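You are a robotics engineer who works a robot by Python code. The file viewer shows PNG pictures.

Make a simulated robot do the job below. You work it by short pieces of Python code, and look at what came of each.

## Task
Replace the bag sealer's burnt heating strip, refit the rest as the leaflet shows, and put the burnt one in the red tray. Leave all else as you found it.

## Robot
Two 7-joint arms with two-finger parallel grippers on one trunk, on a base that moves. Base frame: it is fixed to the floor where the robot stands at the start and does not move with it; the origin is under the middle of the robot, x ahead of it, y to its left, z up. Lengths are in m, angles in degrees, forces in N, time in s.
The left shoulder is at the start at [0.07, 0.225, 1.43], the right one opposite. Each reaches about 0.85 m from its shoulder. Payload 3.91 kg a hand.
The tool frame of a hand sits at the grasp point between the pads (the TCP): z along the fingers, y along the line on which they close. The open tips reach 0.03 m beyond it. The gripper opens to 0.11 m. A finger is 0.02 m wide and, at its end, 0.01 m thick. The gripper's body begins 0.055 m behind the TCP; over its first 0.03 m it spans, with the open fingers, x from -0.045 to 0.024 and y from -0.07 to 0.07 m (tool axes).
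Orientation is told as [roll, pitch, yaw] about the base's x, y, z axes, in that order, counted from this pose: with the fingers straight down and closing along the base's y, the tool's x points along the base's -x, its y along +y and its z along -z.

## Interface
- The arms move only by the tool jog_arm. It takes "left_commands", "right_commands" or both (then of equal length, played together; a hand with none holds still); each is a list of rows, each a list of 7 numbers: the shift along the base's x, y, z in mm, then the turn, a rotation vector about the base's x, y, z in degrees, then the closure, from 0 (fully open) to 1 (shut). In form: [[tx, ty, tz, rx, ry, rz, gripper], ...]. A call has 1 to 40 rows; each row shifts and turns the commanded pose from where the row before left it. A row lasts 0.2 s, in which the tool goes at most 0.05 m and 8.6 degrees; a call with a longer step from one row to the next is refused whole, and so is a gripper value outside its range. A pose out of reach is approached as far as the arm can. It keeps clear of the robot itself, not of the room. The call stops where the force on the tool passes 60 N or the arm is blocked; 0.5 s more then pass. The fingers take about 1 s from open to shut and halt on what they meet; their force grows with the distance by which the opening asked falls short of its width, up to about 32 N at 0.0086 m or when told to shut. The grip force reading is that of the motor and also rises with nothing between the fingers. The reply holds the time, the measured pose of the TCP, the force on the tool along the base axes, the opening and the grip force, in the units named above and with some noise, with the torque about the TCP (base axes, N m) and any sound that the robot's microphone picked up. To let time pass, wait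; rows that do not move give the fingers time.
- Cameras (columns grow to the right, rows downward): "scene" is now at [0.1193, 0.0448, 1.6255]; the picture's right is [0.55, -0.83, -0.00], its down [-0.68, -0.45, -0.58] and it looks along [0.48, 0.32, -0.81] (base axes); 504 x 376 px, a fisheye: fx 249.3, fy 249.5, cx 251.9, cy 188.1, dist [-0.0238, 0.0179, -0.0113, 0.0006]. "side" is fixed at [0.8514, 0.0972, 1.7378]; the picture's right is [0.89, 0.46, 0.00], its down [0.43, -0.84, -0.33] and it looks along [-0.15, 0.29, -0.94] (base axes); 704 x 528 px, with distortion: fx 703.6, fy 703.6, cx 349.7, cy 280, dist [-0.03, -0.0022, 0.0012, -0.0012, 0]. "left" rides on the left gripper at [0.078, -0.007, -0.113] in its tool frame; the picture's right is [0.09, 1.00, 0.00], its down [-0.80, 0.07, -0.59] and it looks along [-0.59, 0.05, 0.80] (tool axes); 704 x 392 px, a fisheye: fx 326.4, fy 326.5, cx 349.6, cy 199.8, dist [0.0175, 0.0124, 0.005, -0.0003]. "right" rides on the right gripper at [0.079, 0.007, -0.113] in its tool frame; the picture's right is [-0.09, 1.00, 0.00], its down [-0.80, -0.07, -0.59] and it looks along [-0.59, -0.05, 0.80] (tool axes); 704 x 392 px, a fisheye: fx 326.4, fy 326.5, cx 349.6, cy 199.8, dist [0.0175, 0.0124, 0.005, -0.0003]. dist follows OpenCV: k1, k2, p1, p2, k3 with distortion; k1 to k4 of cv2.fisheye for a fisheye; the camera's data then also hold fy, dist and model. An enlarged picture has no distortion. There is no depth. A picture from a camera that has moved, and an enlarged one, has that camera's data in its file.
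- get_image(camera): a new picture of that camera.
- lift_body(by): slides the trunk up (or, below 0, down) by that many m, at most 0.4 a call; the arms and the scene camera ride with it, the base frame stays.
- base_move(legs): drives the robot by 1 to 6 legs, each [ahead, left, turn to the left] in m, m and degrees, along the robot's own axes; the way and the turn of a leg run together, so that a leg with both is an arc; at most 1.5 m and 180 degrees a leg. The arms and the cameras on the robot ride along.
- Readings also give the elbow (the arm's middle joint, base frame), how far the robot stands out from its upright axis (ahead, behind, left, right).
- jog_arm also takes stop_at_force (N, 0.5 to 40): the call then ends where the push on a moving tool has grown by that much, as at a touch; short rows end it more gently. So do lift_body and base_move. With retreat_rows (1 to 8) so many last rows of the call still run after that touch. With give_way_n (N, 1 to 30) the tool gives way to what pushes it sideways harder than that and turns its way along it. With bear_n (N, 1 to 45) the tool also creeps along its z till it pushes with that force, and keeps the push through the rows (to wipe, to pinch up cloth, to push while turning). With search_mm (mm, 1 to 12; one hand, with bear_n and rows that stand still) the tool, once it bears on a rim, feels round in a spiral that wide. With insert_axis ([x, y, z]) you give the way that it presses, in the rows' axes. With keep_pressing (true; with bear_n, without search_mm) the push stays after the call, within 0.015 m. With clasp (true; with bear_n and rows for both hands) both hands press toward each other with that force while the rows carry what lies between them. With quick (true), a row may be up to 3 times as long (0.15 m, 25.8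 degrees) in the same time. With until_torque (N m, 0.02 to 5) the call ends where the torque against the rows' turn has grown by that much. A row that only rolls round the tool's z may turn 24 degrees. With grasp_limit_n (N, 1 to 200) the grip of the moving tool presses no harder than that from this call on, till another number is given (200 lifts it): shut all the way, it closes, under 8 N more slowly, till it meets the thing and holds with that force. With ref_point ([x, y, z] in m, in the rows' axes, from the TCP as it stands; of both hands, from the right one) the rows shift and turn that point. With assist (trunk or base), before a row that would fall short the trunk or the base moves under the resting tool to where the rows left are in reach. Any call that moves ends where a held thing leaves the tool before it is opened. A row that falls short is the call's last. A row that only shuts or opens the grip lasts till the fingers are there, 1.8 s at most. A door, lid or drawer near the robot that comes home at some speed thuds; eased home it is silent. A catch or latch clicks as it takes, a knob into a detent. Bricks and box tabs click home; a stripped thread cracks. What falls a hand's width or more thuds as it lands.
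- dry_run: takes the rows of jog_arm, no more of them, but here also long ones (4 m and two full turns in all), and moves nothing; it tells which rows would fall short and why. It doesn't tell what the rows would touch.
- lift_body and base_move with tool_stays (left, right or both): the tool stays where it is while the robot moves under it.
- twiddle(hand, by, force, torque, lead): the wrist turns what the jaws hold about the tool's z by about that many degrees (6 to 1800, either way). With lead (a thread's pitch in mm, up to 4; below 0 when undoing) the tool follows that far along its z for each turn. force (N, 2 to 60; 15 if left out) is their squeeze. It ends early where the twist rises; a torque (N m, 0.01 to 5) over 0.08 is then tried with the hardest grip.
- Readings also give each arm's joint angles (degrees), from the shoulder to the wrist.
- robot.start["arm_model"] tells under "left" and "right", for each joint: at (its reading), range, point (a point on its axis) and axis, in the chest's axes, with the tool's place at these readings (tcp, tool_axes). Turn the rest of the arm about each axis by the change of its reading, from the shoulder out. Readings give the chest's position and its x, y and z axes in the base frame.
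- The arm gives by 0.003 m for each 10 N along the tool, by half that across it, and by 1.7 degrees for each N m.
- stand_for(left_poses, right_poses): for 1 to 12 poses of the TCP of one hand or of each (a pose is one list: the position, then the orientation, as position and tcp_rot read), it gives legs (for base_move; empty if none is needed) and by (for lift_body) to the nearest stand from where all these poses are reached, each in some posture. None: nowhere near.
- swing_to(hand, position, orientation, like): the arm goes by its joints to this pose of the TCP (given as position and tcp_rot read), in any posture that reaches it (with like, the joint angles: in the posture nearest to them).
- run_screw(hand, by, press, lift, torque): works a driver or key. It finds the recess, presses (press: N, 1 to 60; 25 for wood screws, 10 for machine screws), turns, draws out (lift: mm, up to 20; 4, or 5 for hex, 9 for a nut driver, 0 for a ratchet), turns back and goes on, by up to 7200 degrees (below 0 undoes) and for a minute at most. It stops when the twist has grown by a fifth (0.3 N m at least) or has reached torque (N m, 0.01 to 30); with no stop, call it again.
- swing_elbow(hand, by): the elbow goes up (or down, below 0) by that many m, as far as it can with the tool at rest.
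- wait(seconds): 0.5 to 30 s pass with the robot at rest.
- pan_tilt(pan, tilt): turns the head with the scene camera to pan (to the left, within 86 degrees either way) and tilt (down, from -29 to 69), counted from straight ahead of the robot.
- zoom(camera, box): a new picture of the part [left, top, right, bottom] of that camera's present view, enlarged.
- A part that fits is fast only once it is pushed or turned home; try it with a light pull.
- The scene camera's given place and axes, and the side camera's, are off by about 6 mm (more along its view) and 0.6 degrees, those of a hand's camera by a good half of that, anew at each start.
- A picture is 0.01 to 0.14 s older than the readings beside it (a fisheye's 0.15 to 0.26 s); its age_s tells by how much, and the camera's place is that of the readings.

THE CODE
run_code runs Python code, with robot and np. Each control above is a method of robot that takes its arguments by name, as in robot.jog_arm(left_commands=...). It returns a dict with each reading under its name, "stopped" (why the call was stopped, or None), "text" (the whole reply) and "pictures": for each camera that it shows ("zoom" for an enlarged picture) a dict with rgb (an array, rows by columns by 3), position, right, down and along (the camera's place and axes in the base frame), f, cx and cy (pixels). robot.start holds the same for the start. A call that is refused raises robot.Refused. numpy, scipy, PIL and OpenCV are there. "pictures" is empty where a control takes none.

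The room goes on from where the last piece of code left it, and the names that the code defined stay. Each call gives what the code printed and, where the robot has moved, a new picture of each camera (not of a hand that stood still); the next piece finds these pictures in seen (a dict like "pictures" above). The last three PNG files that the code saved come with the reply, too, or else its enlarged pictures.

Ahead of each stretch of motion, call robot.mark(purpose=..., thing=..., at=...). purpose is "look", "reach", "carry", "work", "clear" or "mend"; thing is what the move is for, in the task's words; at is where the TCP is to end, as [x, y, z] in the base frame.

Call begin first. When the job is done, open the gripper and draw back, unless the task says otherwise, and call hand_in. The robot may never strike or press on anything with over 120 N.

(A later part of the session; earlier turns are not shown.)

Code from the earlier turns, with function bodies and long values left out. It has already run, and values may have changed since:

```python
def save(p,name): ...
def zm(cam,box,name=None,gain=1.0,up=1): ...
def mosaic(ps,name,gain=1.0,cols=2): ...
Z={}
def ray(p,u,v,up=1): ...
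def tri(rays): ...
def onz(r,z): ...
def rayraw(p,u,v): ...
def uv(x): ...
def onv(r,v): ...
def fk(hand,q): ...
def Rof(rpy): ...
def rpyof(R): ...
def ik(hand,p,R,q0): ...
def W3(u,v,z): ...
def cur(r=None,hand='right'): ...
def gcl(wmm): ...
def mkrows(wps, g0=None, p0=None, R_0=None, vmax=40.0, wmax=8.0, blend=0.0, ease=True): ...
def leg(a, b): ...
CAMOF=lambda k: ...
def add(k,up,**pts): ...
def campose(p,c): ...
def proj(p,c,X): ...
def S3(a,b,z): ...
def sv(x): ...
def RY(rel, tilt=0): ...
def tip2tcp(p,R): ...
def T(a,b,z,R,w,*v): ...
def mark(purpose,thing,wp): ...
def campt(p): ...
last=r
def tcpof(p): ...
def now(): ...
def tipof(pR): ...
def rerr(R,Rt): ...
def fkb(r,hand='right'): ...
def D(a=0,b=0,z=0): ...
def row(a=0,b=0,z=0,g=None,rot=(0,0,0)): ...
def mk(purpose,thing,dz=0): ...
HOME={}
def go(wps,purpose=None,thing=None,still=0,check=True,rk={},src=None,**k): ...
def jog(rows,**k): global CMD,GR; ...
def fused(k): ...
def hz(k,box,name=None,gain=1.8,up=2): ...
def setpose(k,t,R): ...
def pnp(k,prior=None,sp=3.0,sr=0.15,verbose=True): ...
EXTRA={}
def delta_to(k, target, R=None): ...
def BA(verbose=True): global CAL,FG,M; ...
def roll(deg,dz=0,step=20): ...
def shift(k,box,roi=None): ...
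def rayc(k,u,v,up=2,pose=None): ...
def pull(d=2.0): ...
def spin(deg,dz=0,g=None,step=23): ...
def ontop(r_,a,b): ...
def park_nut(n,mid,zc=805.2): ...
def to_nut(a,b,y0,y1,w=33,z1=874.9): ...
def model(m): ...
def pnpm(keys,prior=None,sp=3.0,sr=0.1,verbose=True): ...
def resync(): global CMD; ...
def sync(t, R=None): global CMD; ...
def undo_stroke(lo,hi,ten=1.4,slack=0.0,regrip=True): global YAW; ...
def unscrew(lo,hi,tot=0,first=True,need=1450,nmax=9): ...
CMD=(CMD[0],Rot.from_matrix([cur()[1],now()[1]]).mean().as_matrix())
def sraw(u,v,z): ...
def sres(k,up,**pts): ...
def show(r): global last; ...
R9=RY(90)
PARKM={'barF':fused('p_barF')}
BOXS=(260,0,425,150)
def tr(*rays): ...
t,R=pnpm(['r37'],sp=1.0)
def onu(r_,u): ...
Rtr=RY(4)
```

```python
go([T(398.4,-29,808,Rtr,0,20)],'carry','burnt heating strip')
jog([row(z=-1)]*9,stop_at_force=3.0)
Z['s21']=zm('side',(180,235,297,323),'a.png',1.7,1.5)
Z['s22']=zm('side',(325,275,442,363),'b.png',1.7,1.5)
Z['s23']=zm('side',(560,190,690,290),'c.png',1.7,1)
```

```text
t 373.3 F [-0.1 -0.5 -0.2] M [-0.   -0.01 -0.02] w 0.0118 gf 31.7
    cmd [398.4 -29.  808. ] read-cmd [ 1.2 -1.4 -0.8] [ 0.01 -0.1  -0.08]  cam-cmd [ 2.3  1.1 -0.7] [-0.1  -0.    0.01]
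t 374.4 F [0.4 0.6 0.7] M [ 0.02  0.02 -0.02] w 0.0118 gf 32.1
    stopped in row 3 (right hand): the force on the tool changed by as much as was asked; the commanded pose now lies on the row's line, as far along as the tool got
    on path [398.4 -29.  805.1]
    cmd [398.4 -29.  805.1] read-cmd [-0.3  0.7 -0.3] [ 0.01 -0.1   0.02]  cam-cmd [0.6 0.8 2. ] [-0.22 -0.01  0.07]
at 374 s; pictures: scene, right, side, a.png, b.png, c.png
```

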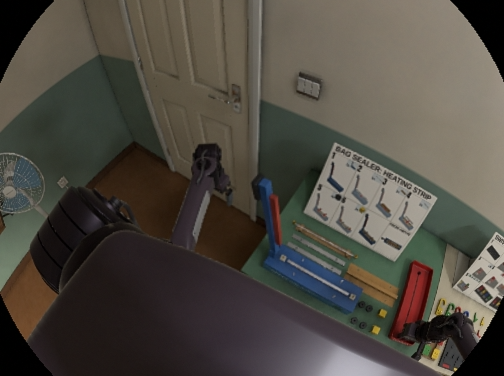

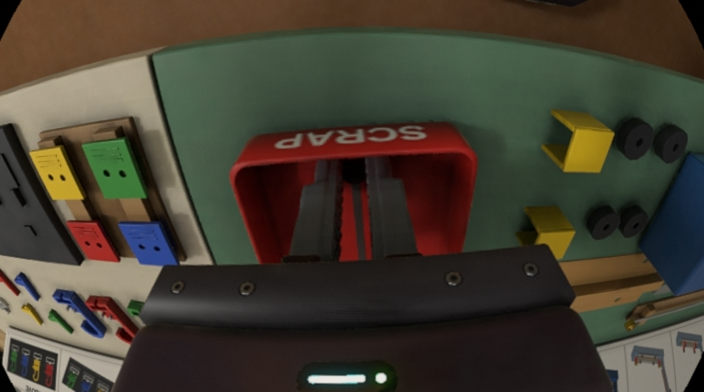

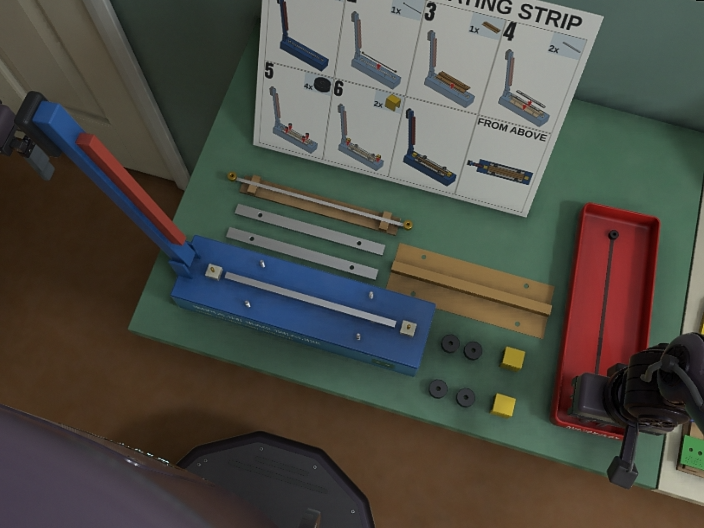

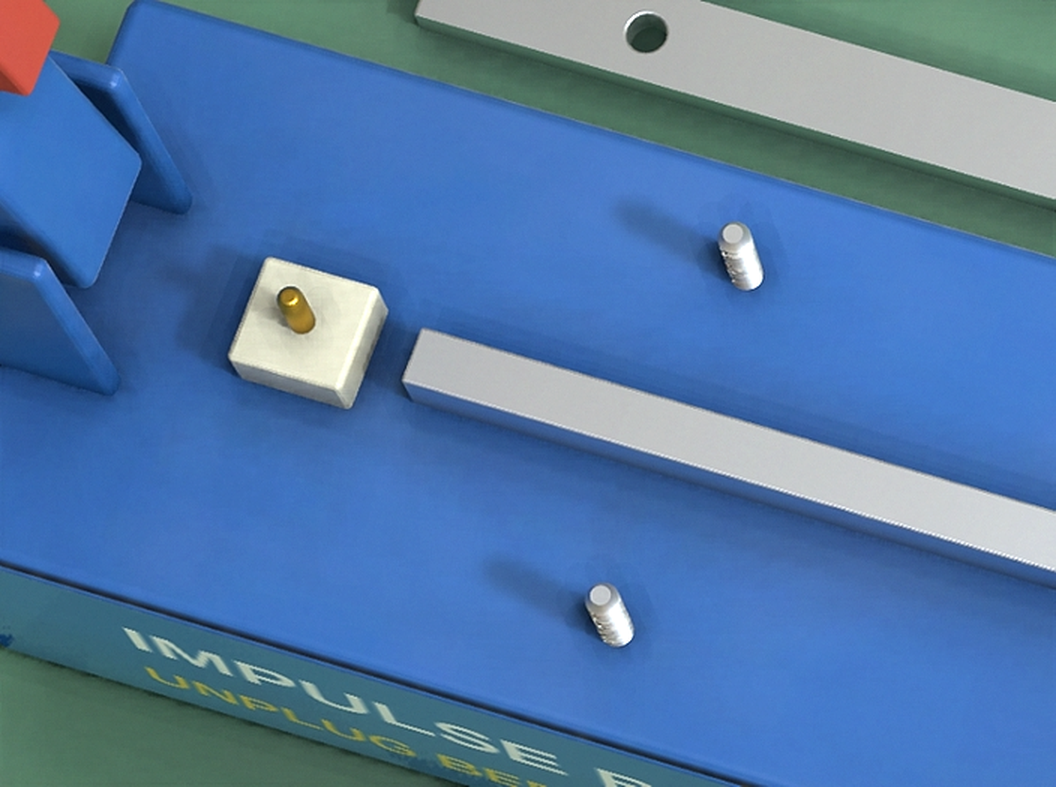

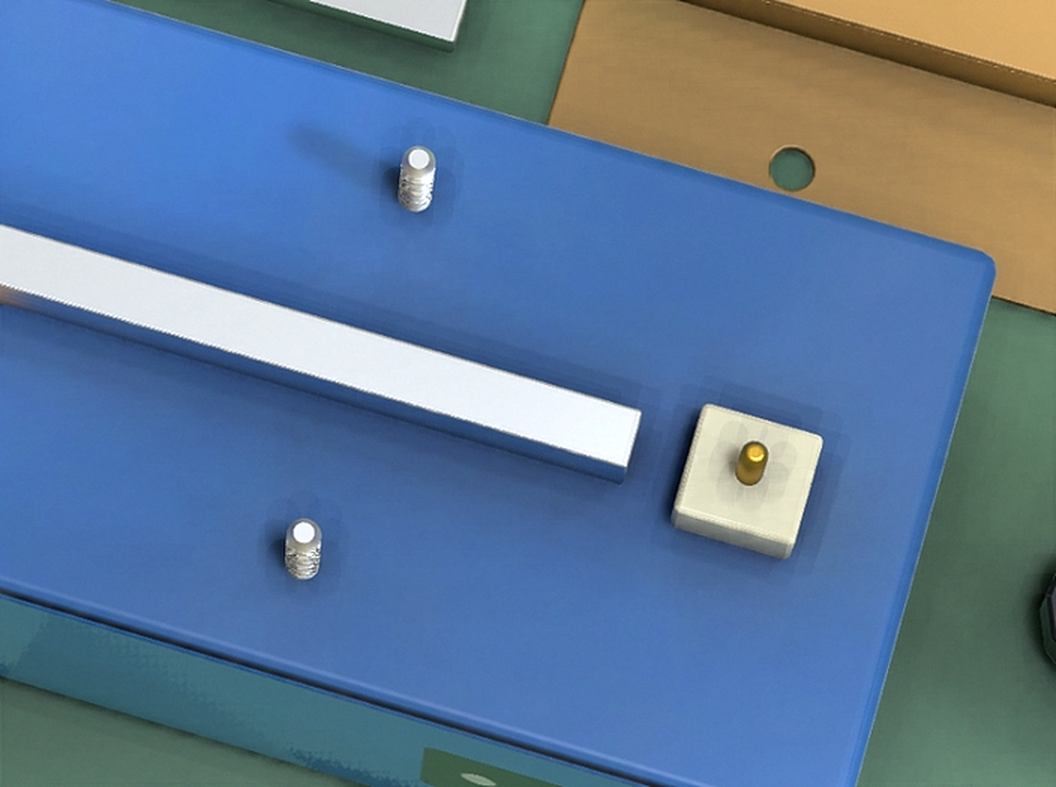

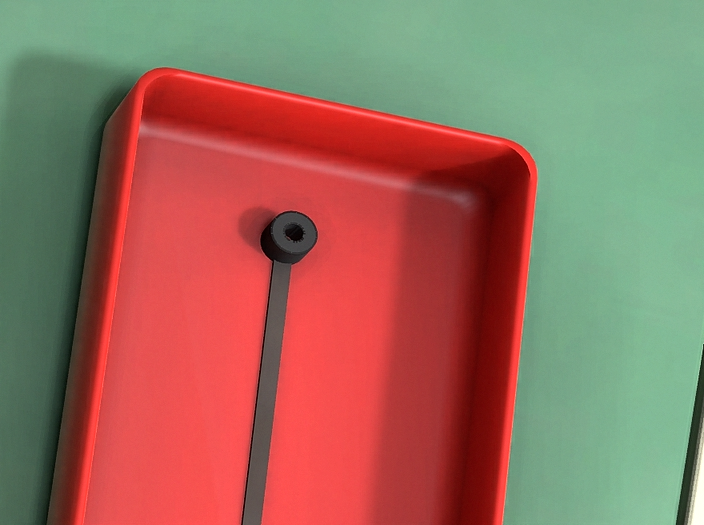

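```python
mk('clear','burnt heating strip',40)
jog([row(g=gcl(24))])
go([T(398,-28,850,Rtr,24,25),T(370,-10,885,RY(14),24),T(200,110,880,RY(66),24),T(105,155,855,R9,24),T(93,160,834,R9,24,15)],'reach','new heating strip',still=2)
print(last['right_joint angles'])
hz('r39',(290,90,420,260),'b.png',up=1.5,gain=1.6);
Z['s24']=zm('side',(540,190,690,450),'c.png',1.6,1)
```

```text
t 375.2 F [-0.3  0.1  0.1] M [-0.02  0.    0.  ] w 0.024 gf 0.1
    cmd [398.4 -29.  805.1] read-cmd [-0.3  0.6 -0.2] [-0.1  -0.01 -0.08]  cam-cmd [0.8 0.9 2.1] [-0.27  0.02  0.06]
t 379.6 F [ 0.  -0.  -0.1] M [ 0.02 -0.01  0.  ] w 0.024 gf 0.0
    cmd [ 93. 160. 834.] read-cmd [ 1.7 -0.1  3.3] [-0.1  -0.2  -0.08]  cam-cmd [0.3 0.5 3.9] [-0.11 -0.18 -0.02]
[56.6, 9.6, -86.7, 35.2, -60.7, -16.2, 21.1]
at 380 s; pictures: scene, right, side, b.png, c.png
```

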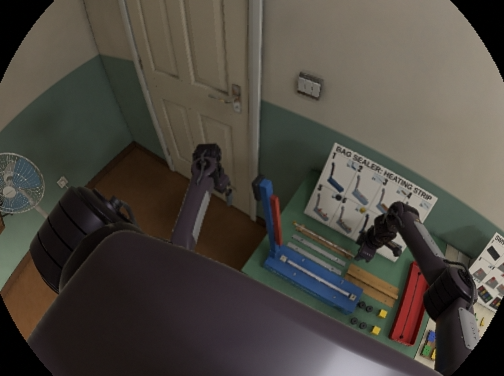

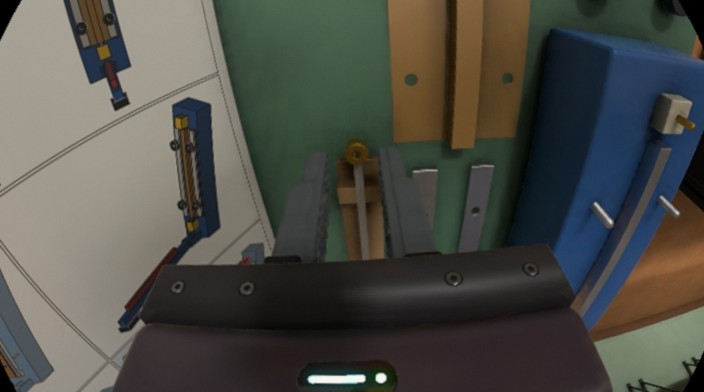

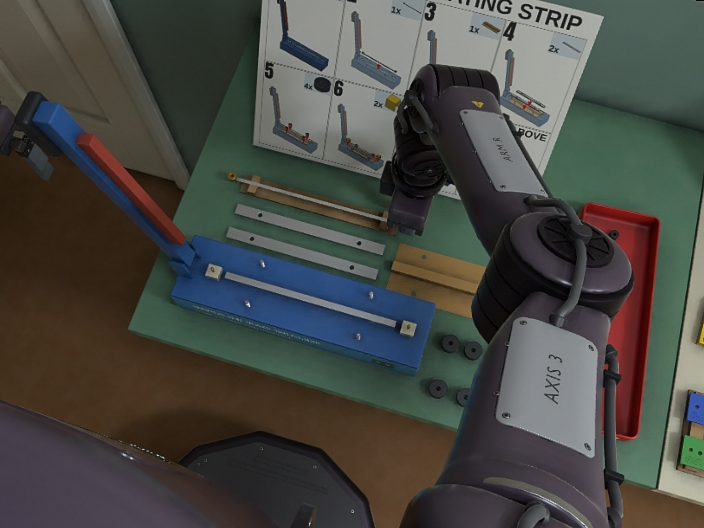

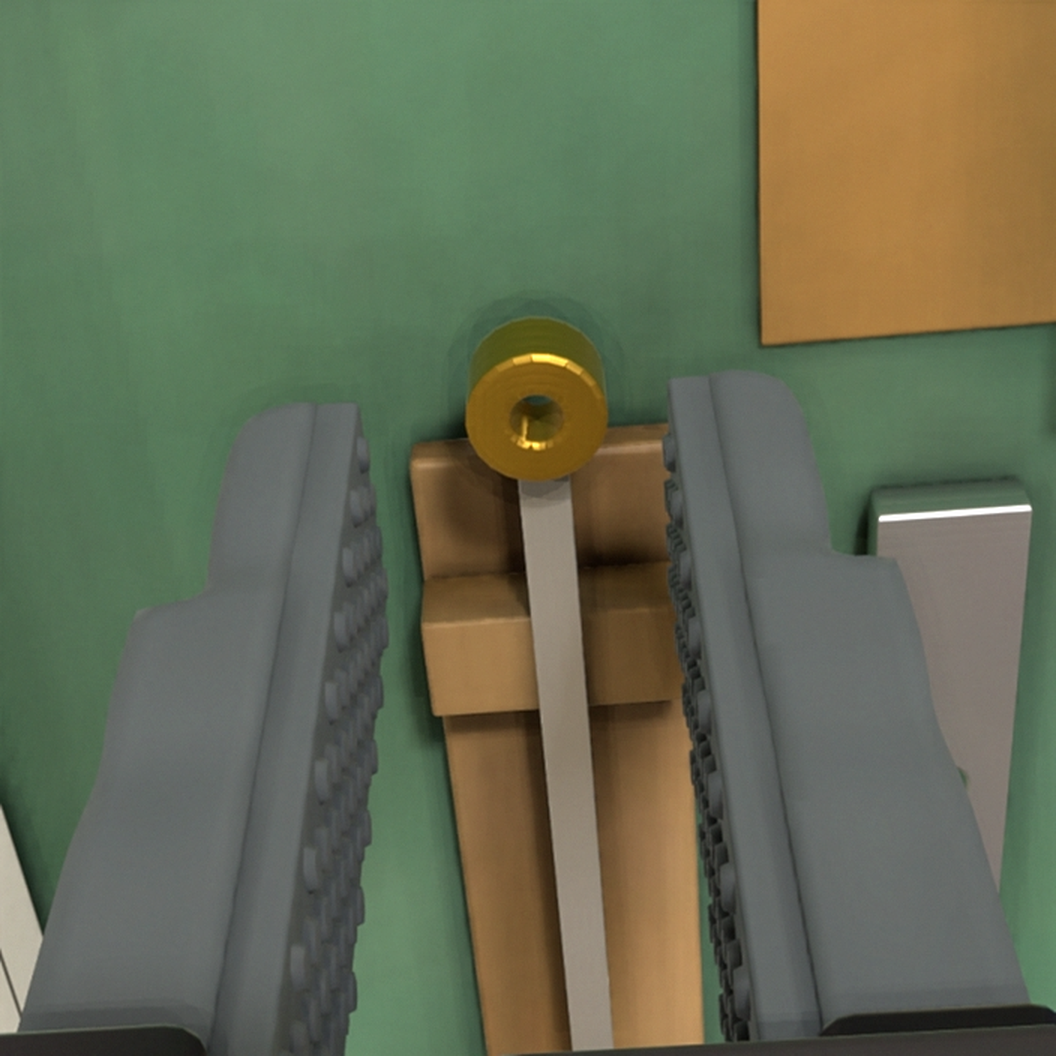

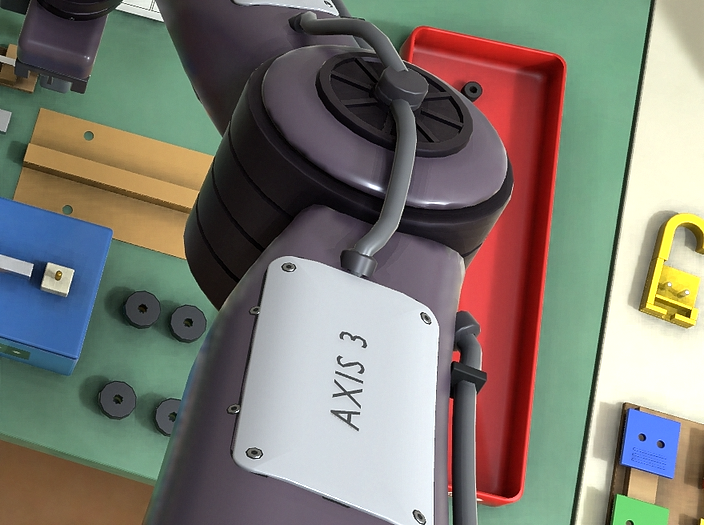

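```python
hz('r40',(585,95,704,235),'a.png',up=1.5,gain=1.6);
```

```text
at 380 s; pictures: a.png
```

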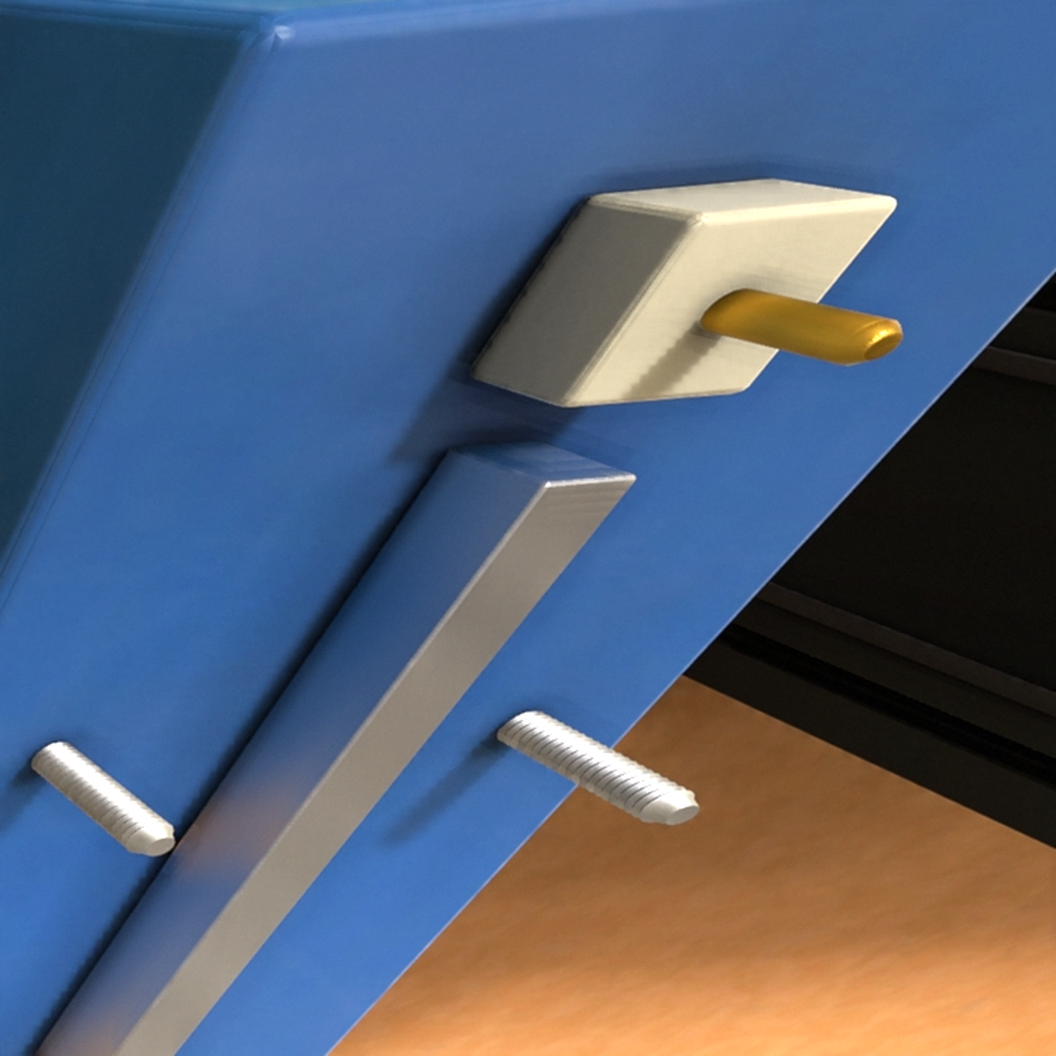

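```python
add('r40',1.5,studFR=(161,846),studNR=(682,816),postR=(884,346))
t,R=pnpm(['r40'],sp=1.5)
e,_=tri([rayc('r39',537,418,1.5,(t,R)),rayc('s16',566,352,1.5)]); print('eye',sv(e),_, sv(onz(rayc('r39',537,418,1.5,(t,R)),0.8224)))
add('r39',1.5,eyeR=(537,418))
t,R=pnpm(['r39','r40'],sp=1.5); sync(t,R)
ee=sv(onz(rayc('r39',537,418,1.5,(t,R)),0.8224)); print(ee)
go([T(ee[0],ee[1],815.0,RY(90),21,8)],'reach','new heating strip',still=2,stop_at_force=4)
hz('r41',(290,90,420,260),'a.png',up=1,gain=1.6);
```

```text
['r40'] pnp tip [ 93.47 161.65 835.6 ] vs prior [-0.53  1.46 -1.62] [0.01 0.04 0.04] rms 0.08
eye [ 92.5517 160.1009 821.5396] [np.float64(0.2), np.float64(0.2)] [ 92.8887 160.1941 822.4   ]
['r39', 'r40'] pnp tip [ 93.44 161.54 835.51] vs prior [-0.56  1.35 -1.71] [0.   0.04 0.04] rms 0.08
[ 92.9018 160.0823 822.4   ]
t 381.3 F [0.1 0.1 0.2] M [0.   0.   0.01] w 0.0218 gf 0.0
    cmd [ 92.9  160.08 815.  ] read-cmd [ 0.5 -0.6 -0.6] [-0.   -0.1  -0.08]  cam-cmd [-1.  -2.   1.4] [ 0.01 -0.05 -0.1 ]
at 381 s; pictures: scene, right, side, a.png
```

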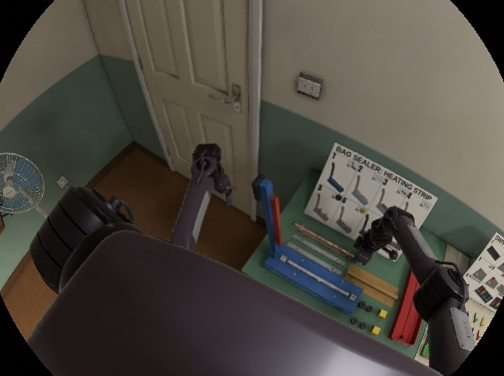

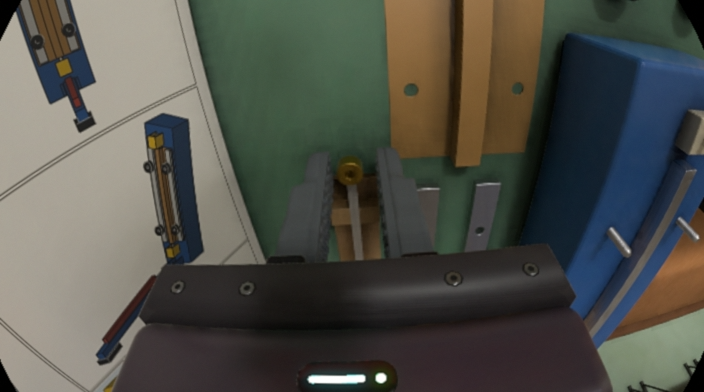

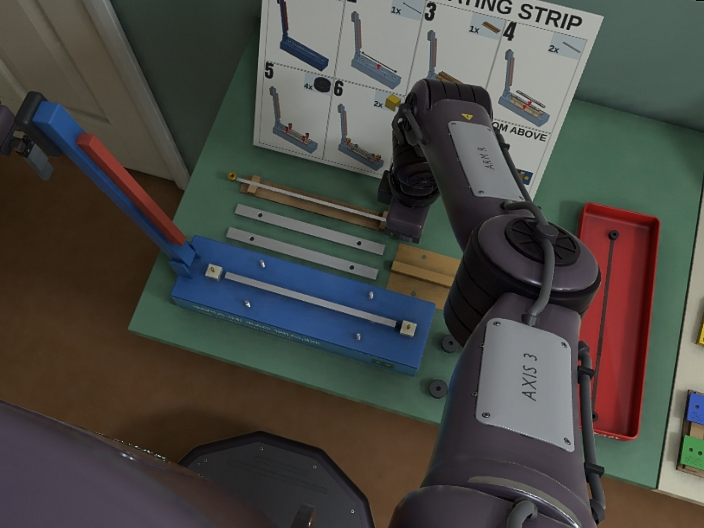

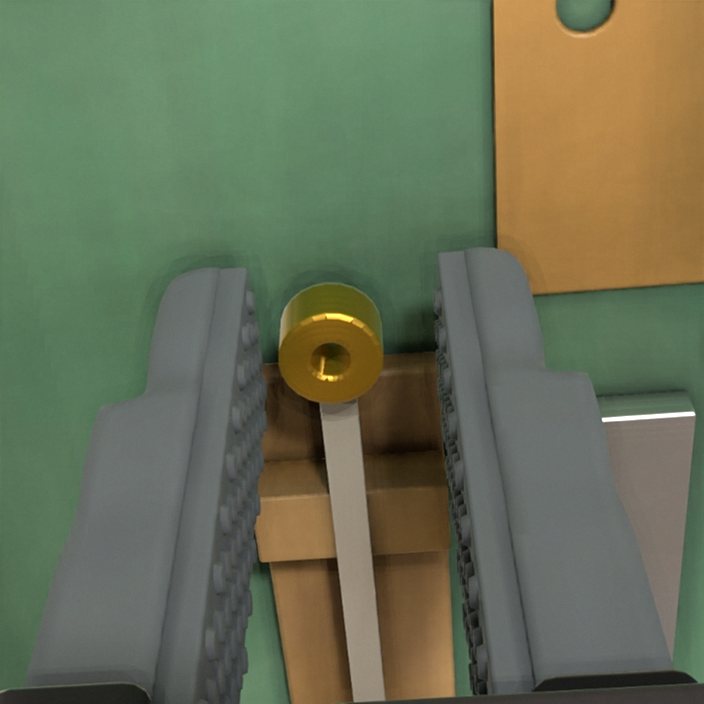

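```python
mk('reach','new heating strip')
jog([row(0,2.0,0,gcl(19)),row(g=1.0),row(g=1.0)],grasp_limit_n=200)
assert 0.010<last['right_grip_width']<0.0145
hz('r42',(290,90,420,260),'a.png',up=1,gain=1.6);
resync(); a,b,z=tipof(CMD)
go([T(a,b,835,R9,0,10),T(a+6,b-10,885,R9,0,25),T(128,40,903,R9,0,30),T(133.2,4,900,R9,0,20),T(133.2,0,887,R9,0,10)],'carry','new heating strip',still=3)
hz('r43',(290,90,420,260),'b.png',up=1.5,gain=1.6);
Z['s25']=zm('side',(180,235,297,323),'c.png',1.7,1.5)
```

```text
t 383.0 F [-0.1  0.2  0.1] M [-0.01 -0.03  0.02] w 0.0118 gf 31.6
    cmd [ 92.9  162.08 815.  ] read-cmd [ 0.9 -0.7  0.3] [-0.1  -0.2  -0.18]  cam-cmd [ 0.4 -1.2  1.4] [-0.07 -0.13 -0.14]
    resync [ 93.5  161.19 815.26]
t 387.1 F [-0.1  0.1 -0.2] M [-0.   -0.02 -0.03] w 0.0118 gf 31.8
    cmd [133.2  -0.  887. ] read-cmd [ 1.3 -1.4 -1.3] [-0.2   0.1  -0.08]  cam-cmd [-0.2 -0.9  0.3] [-0.19  0.07 -0.09]
at 387 s; pictures: scene, right, side, a.png, b.png, c.png
```

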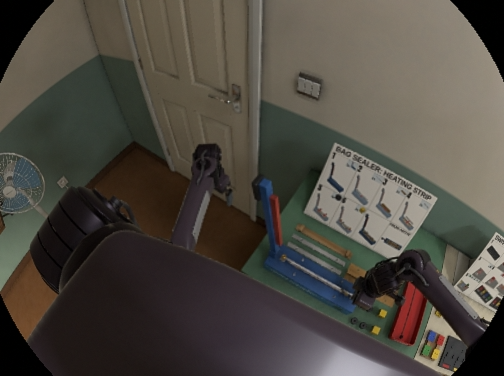

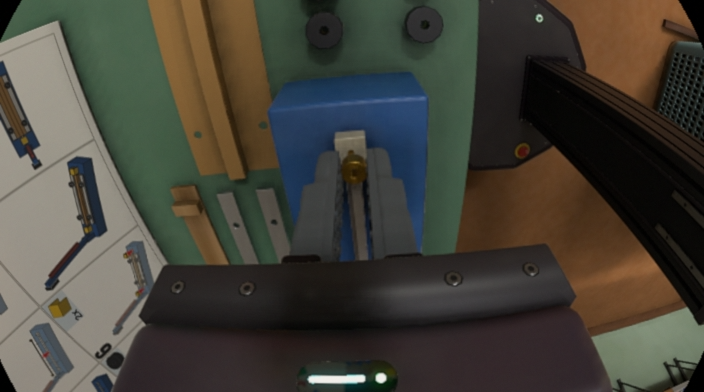

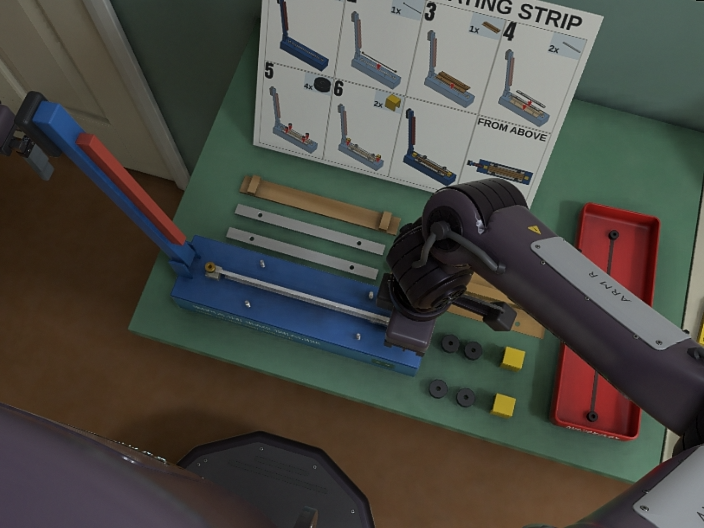

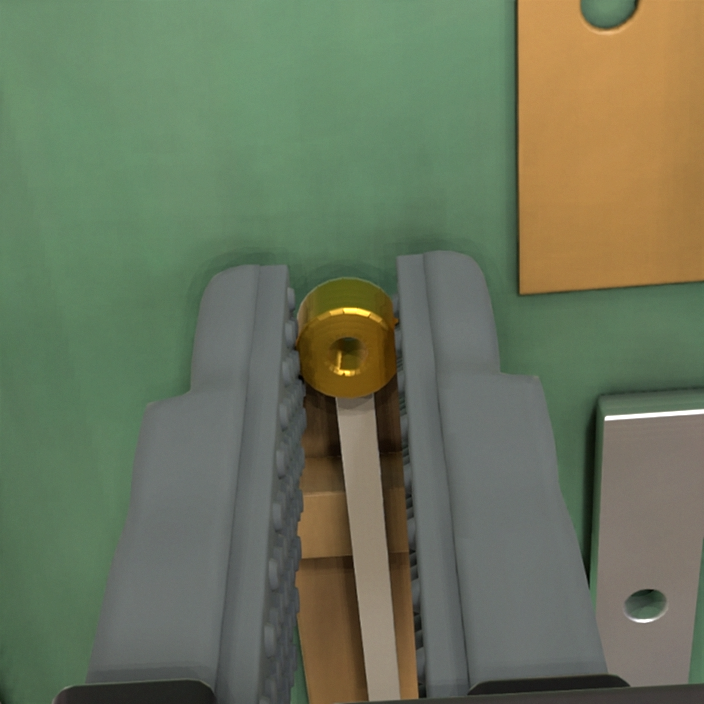

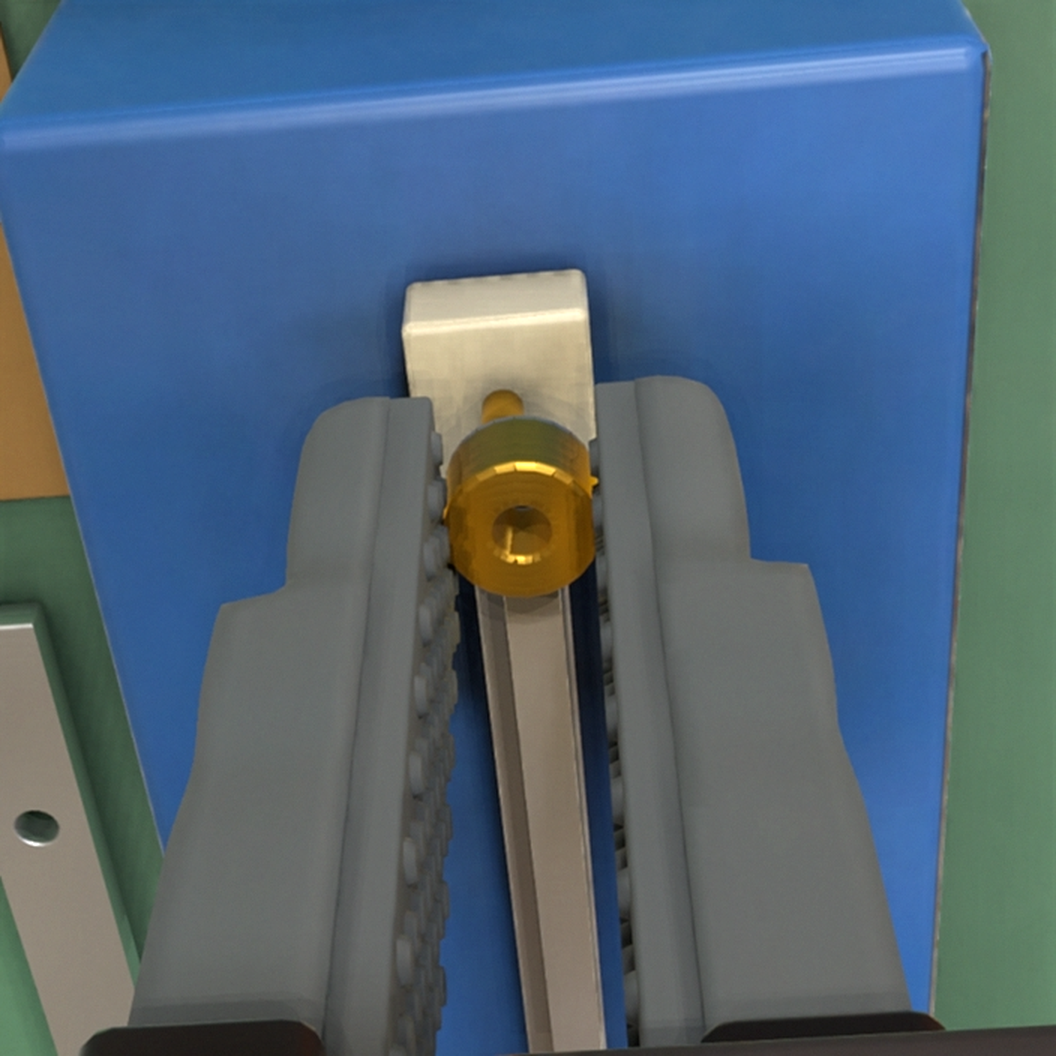

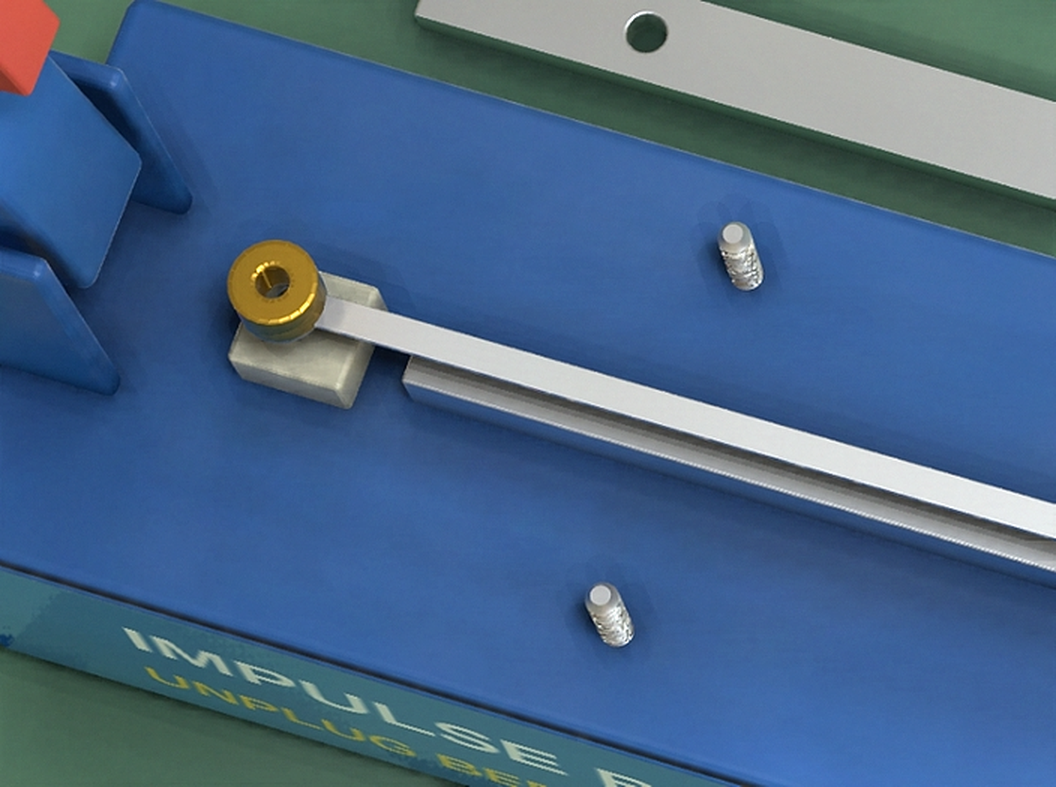

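```python
p37=pnpm(['r37'],sp=1.0,verbose=False)
for n,(a,b,z) in dict(x1=(439,247,859.6),x2=(612,234,859.6),x3=(432,291,869.3),x4=(618,275,869.3),x5=(1003,18,858.8),x6=(52,806,806)).items():
    EXTRA[n]=onz(rayc('r37',a,b,1.5,p37),z/1000)
add('r43',1.5,x1=(408,283),x2=(583,270),x3=(402,326),x4=(589,312),x5=(973,54),x6=(37,828))
t,R=pnpm(['r43'],sp=1.5)
add('h_strip',1,x1=(276,231),x2=(403,222),x5=(677,72),x6=(10,595),postR=(344,360))
ph=pnpm(['h_strip'],sp=1.5); print('old eye in hand',sv(onz(rayc('h_strip',348,353,1,ph),M['zeye']/1000)))
zt_=tipof((t,R))[2]+M['zeye']-tipof(ph)[2]
eR=sv(onz(rayc('r43',521.5,530,1.5,(t,R)),zt_/1000)); print('right eye',eR)
print('left eye',onu(rayc('s25',274,282,1.5),eR[0]-266.4),sv(onz(rayc('s25',274,282,1.5),zt_/1000)),'post by side',sv(onz(rayc('s21',289,296,1.5),M['zpost']/1000)))
Z['c8']=zm('scene',(265,240,307,282),'b.png',1.6,1.5)
```

```text
['r43'] pnp tip [134.21  -1.64 887.05] vs prior [ 0.44 -0.49  0.96] [ 0.08  0.03 -0.06] rms 0.13
['h_strip'] pnp tip [133.65  -0.68 872.43] vs prior [ 1.   -0.35  0.79] [-0.09 -0.06  0.11] rms 0.26
Traceback (most recent call last):
  File "code79", line 8, in <module>
    ph=pnpm(['h_strip'],sp=1.5); print('old eye in hand',sv(onz(rayc('h_strip',348,353,1,ph),M['zeye']/1000)))
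                                                                ~~~~^^^^^^^^^^^^^^^^^^^^^^^^
  File "code39", line 15, in rayc
    o,Rc=campose(p,CAL[CAMOF(k)]); u=(u+.5)/up-.5; v=(v+.5)/up-.5
                       ~~~~~^^^
  File "code13", line 2, in <lambda>
    CAMOF=lambda k:{'s':'side','c':'scene','r':'right','l':'left'}[k[0]]
                   ~~~~~~~~~~~~~~~~~~~~~~~~~~~~~~~~~~~~~~~~~~~~~~~^^^^^^
KeyError: 'h'
at 387 s; pictures: none, as the robot has not moved
```

```python
CAMOF=lambda k:{'s':'side','c':'scene'}.get(k[0],'left' if k=='l1' else 'right')
print('old eye in hand',sv(onz(rayc('h_strip',348,353,1,ph),M['zeye']/1000)))
zt_=tipof((t,R))[2]+M['zeye']-tipof(ph)[2]
eR=sv(onz(rayc('r43',521.5,530,1.5,(t,R)),zt_/1000)); print('right eye',eR)
print('left eye',onu(rayc('s25',274,282,1.5),eR[0]-266.4),sv(onz(rayc('s25',274,282,1.5),zt_/1000)),'post by side',sv(onz(rayc('s21',289,296,1.5),M['zpost']/1000)))
Z['c8']=zm('scene',(265,240,307,282),'b.png',1.6,1.5)
```

```text
old eye in hand [132.7407  -0.6128 877.9077]
right eye [133.2954  -1.5158 892.5272]
left eye [-133.1046   -1.068   891.0242] [-132.6412   -1.4916  892.5272] post by side [-133.2198    0.2462  881.3831]
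at 387 s; pictures: b.png
```

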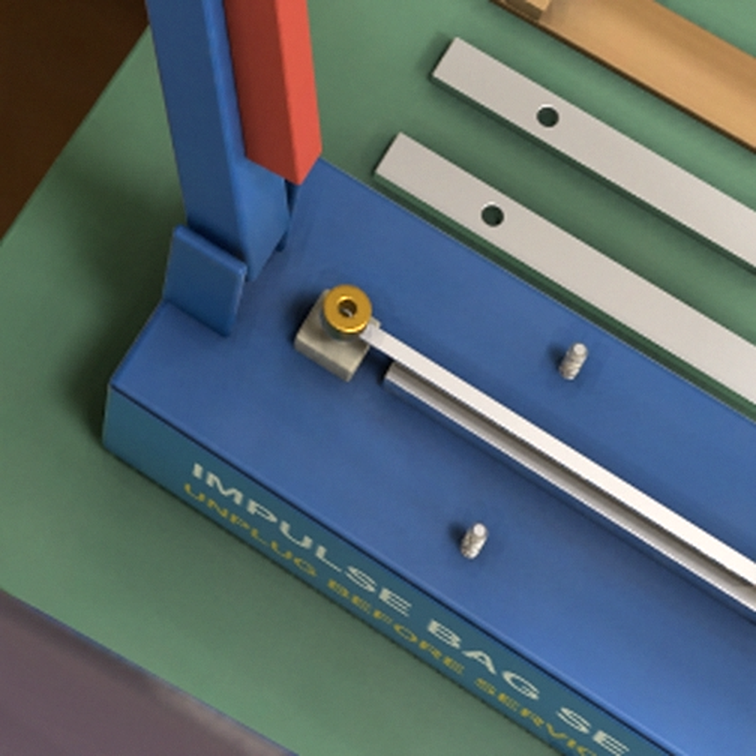

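```python
mk('carry','new heating strip',-8)
jog([row(0,1.5,-0.5),row(z=-0.5),row(z=-1),row(z=-1.5),row(z=-1.5),row(z=-1.5),row(z=-1.5),row(),row()],stop_at_force=3)
hz('r44',(290,90,420,260),'b.png',up=1,gain=1.6);
Z['s26']=zm('side',(180,235,297,323),'c.png',1.7,1.5)
```

```text
t 389.0 F [ 0.2 -1.2  0.4] M [-0.02 -0.03  0.04] w 0.0118 gf 32.4
    cmd [133.2   1.5 879. ] read-cmd [ 0.7 -1.  -1.1] [-0.2   0.1  -0.08]  cam-cmd [-0.4 -0.5  0.8] [-0.24  0.15 -0.12]
at 389 s; pictures: scene, right, side, b.png, c.png
```

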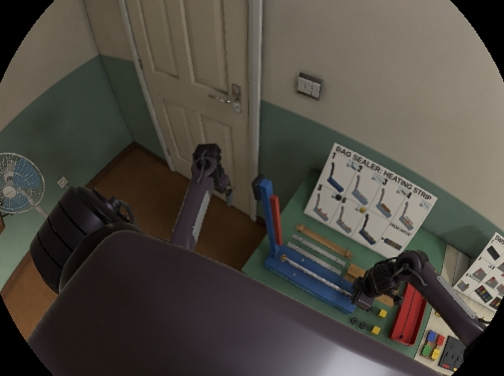

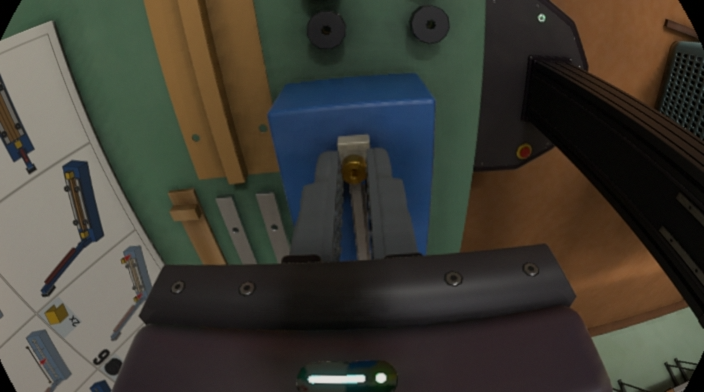

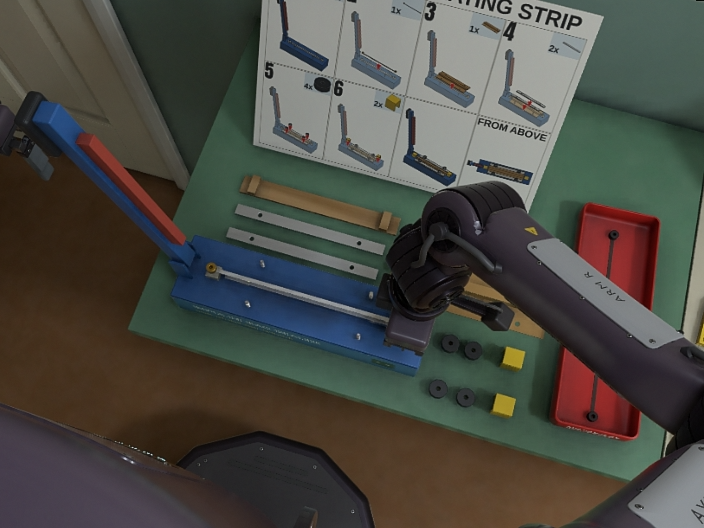

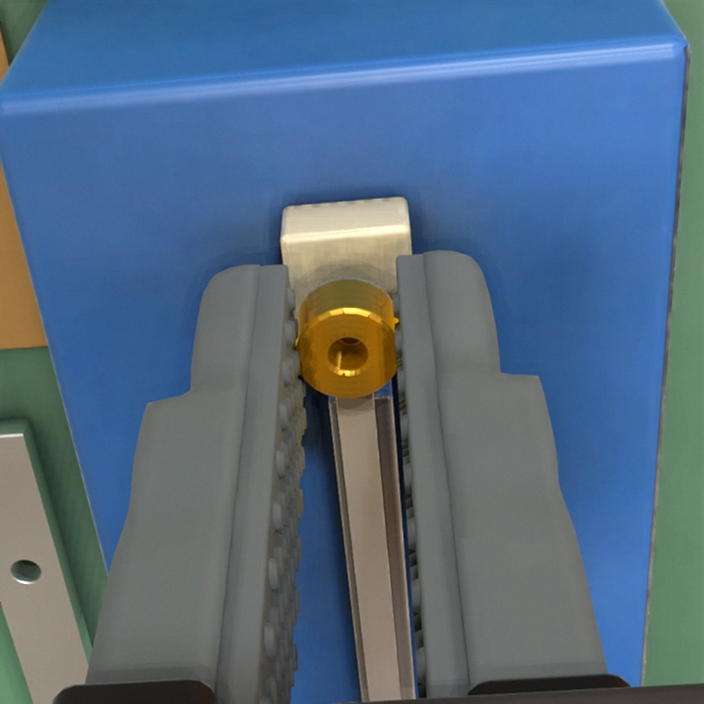

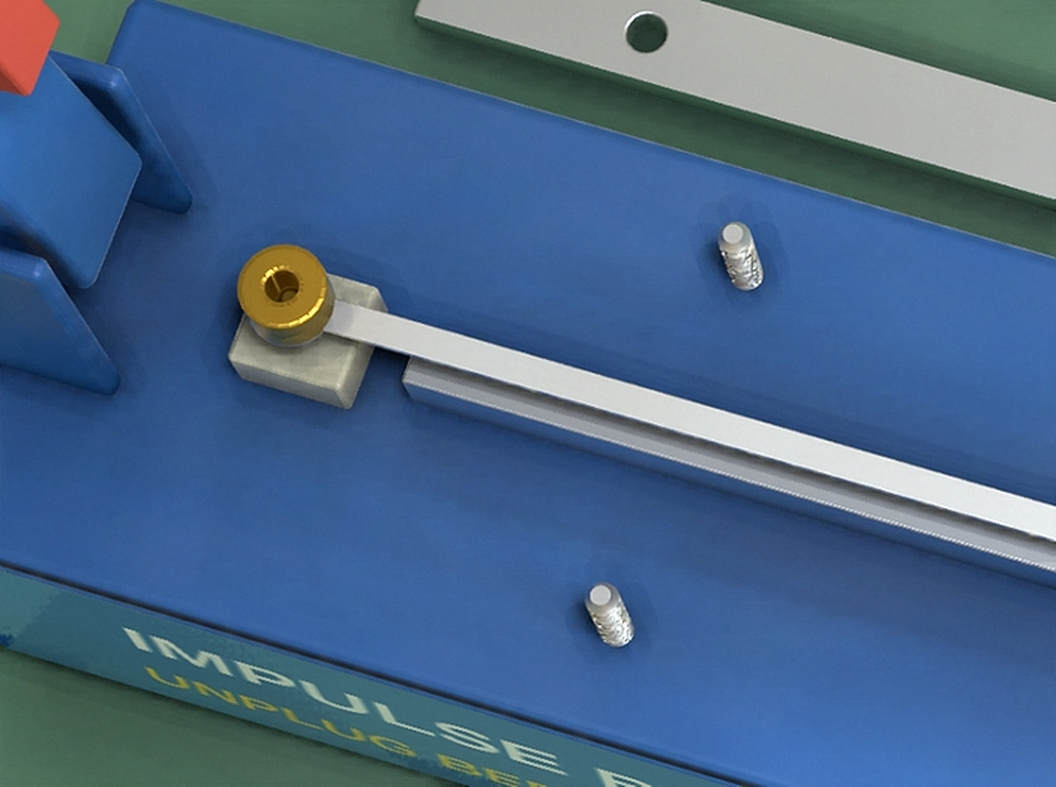

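```python
mk('carry','new heating strip',-8)
jog([row(0,-0.3,-2),row(z=-2),row(z=-1.5)]+[row(z=-1)]*6,stop_at_force=5)
hz('r45',(290,90,420,260),'b.png',up=1,gain=1.6);
Z['s27']=zm('side',(180,235,297,323),'c.png',1.7,1.5)
```

```text
t 391.1 F [-0.7 -0.6 -0.3] M [-0.04 -0.02  0.01] w 0.0118 gf 32.4
    stopped in row 8 (right hand): the force on the tool changed by as much as was asked; the commanded pose now lies on the row's line, as far along as the tool got
    on path [133.2    1.2  871.45]
    cmd [133.2    1.2  871.45] read-cmd [-0.9 -0.8  0.9] [-0.2   0.2  -0.08]  cam-cmd [-0.9  0.2  0.9] [-0.17  0.11 -0.17]
at 391 s; pictures: scene, right, side, b.png, c.png
```

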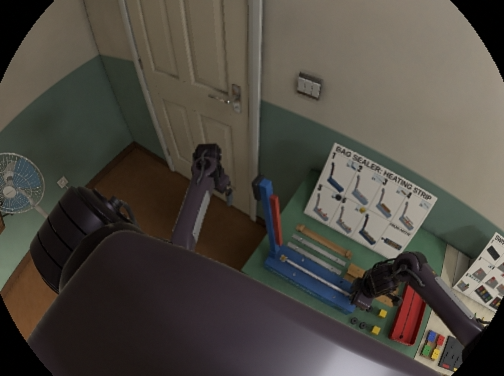

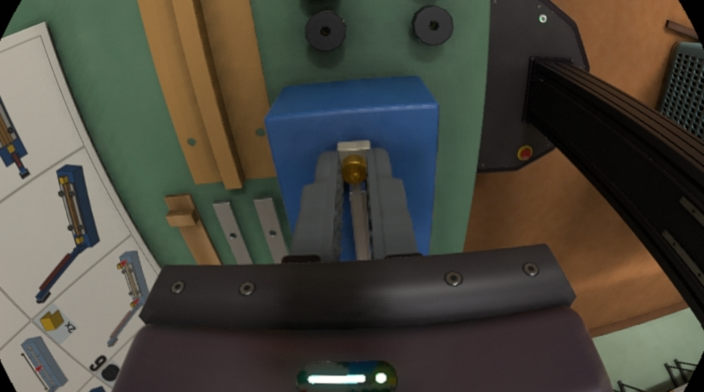

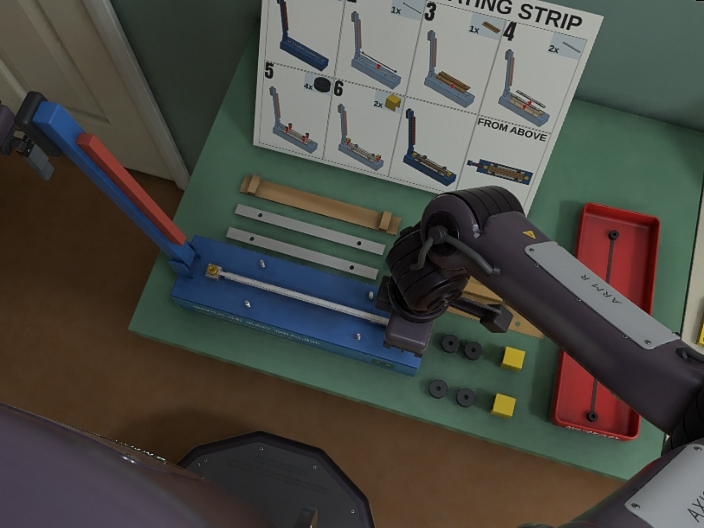

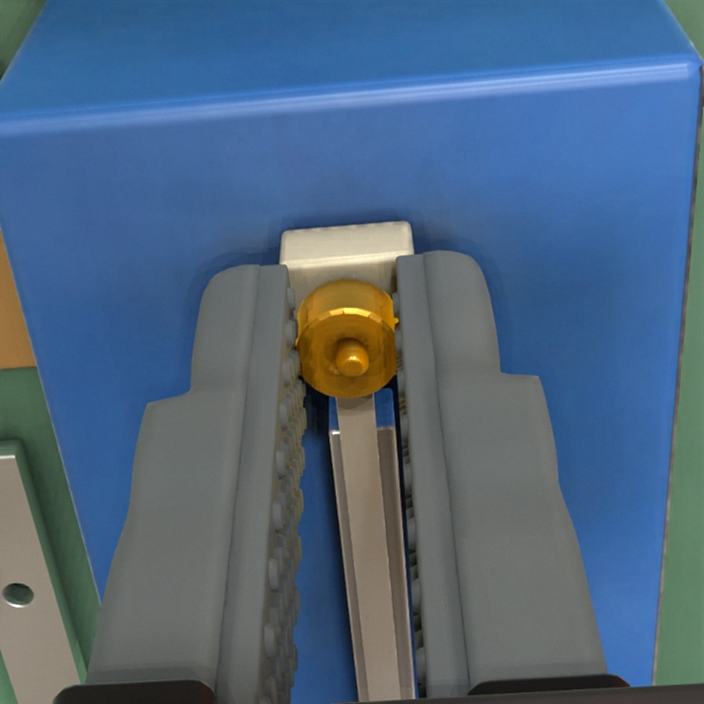

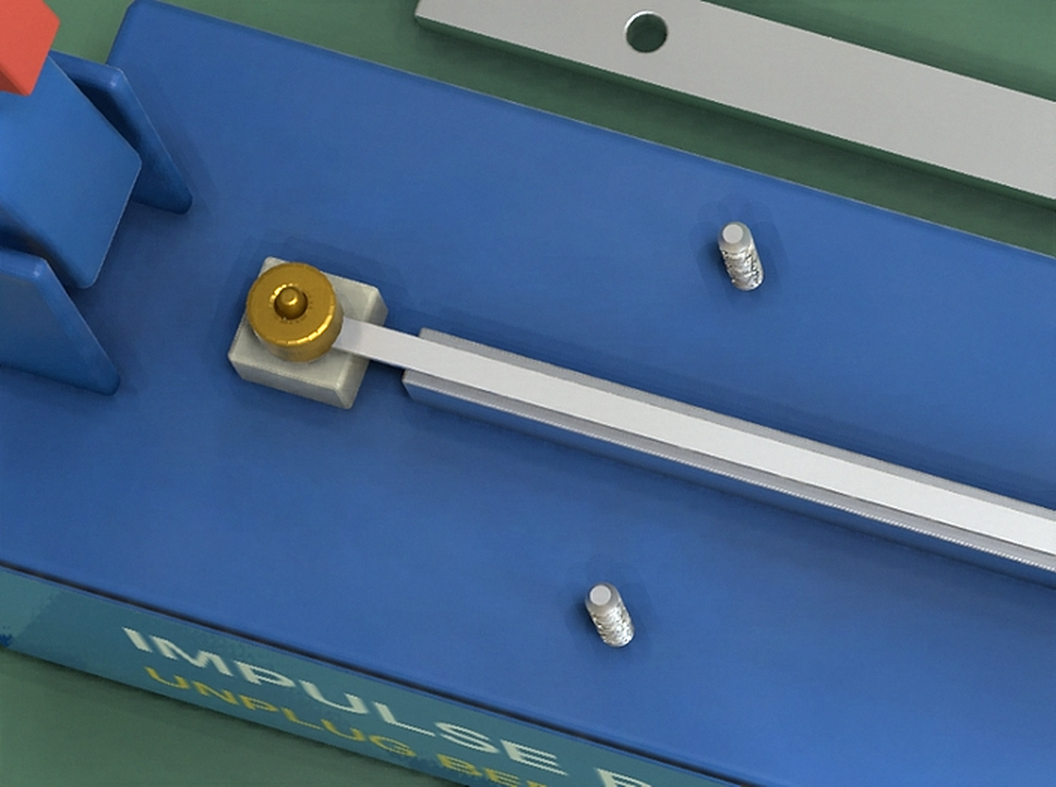

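```python
mk('clear','new heating strip',25)
jog([row(0,-0.4,0),row(g=gcl(24))])
resync(); a,b,z=tipof(CMD); pa,pb,pz=tipof(PARKM['cover']); print(pa,pb,pz)
go([T(a,b,893,R9,24,15),T(160,35,895,R9,25),T(205,90,865,R9,26),T(pa,pb,830,R9,26,25),T(pa,pb,812,R9,26,15)],'reach','cover',still=2)
hz('r46',BOXS); mosaic([Z['p_cov'],Z['r46']],'a.png',1.5)
Z['s28']=zm('side',(325,275,442,363),'b.png',1.7,1)
```

```text
t 392.0 F [0.1 0.1 0.7] M [-0.   -0.01  0.03] w 0.0237 gf 0.1
    cmd [133.2    0.8  871.45] read-cmd [-0.7 -0.6 -0.2] [-0.2   0.1  -0.08]  cam-cmd [-1.7 -0.1  2.1] [-0.1   0.23 -0.16]
    resync [132.09   0.49 871.75]
212.3000096575619 98.3504977963605 803.8970351617844
t 394.5 F [-0.1  0.1  0. ] M [-0.02  0.03  0.04] w 0.0257 gf 0.1
    cmd [212.3   98.35 812.  ] read-cmd [ 1.2 -1.  -1.4] [ 0.    0.   -0.18]  cam-cmd [ 1.4 -1.   0.5] [ 0.14  0.09 -0.12]
at 395 s; pictures: scene, right, side, a.png, b.png
```

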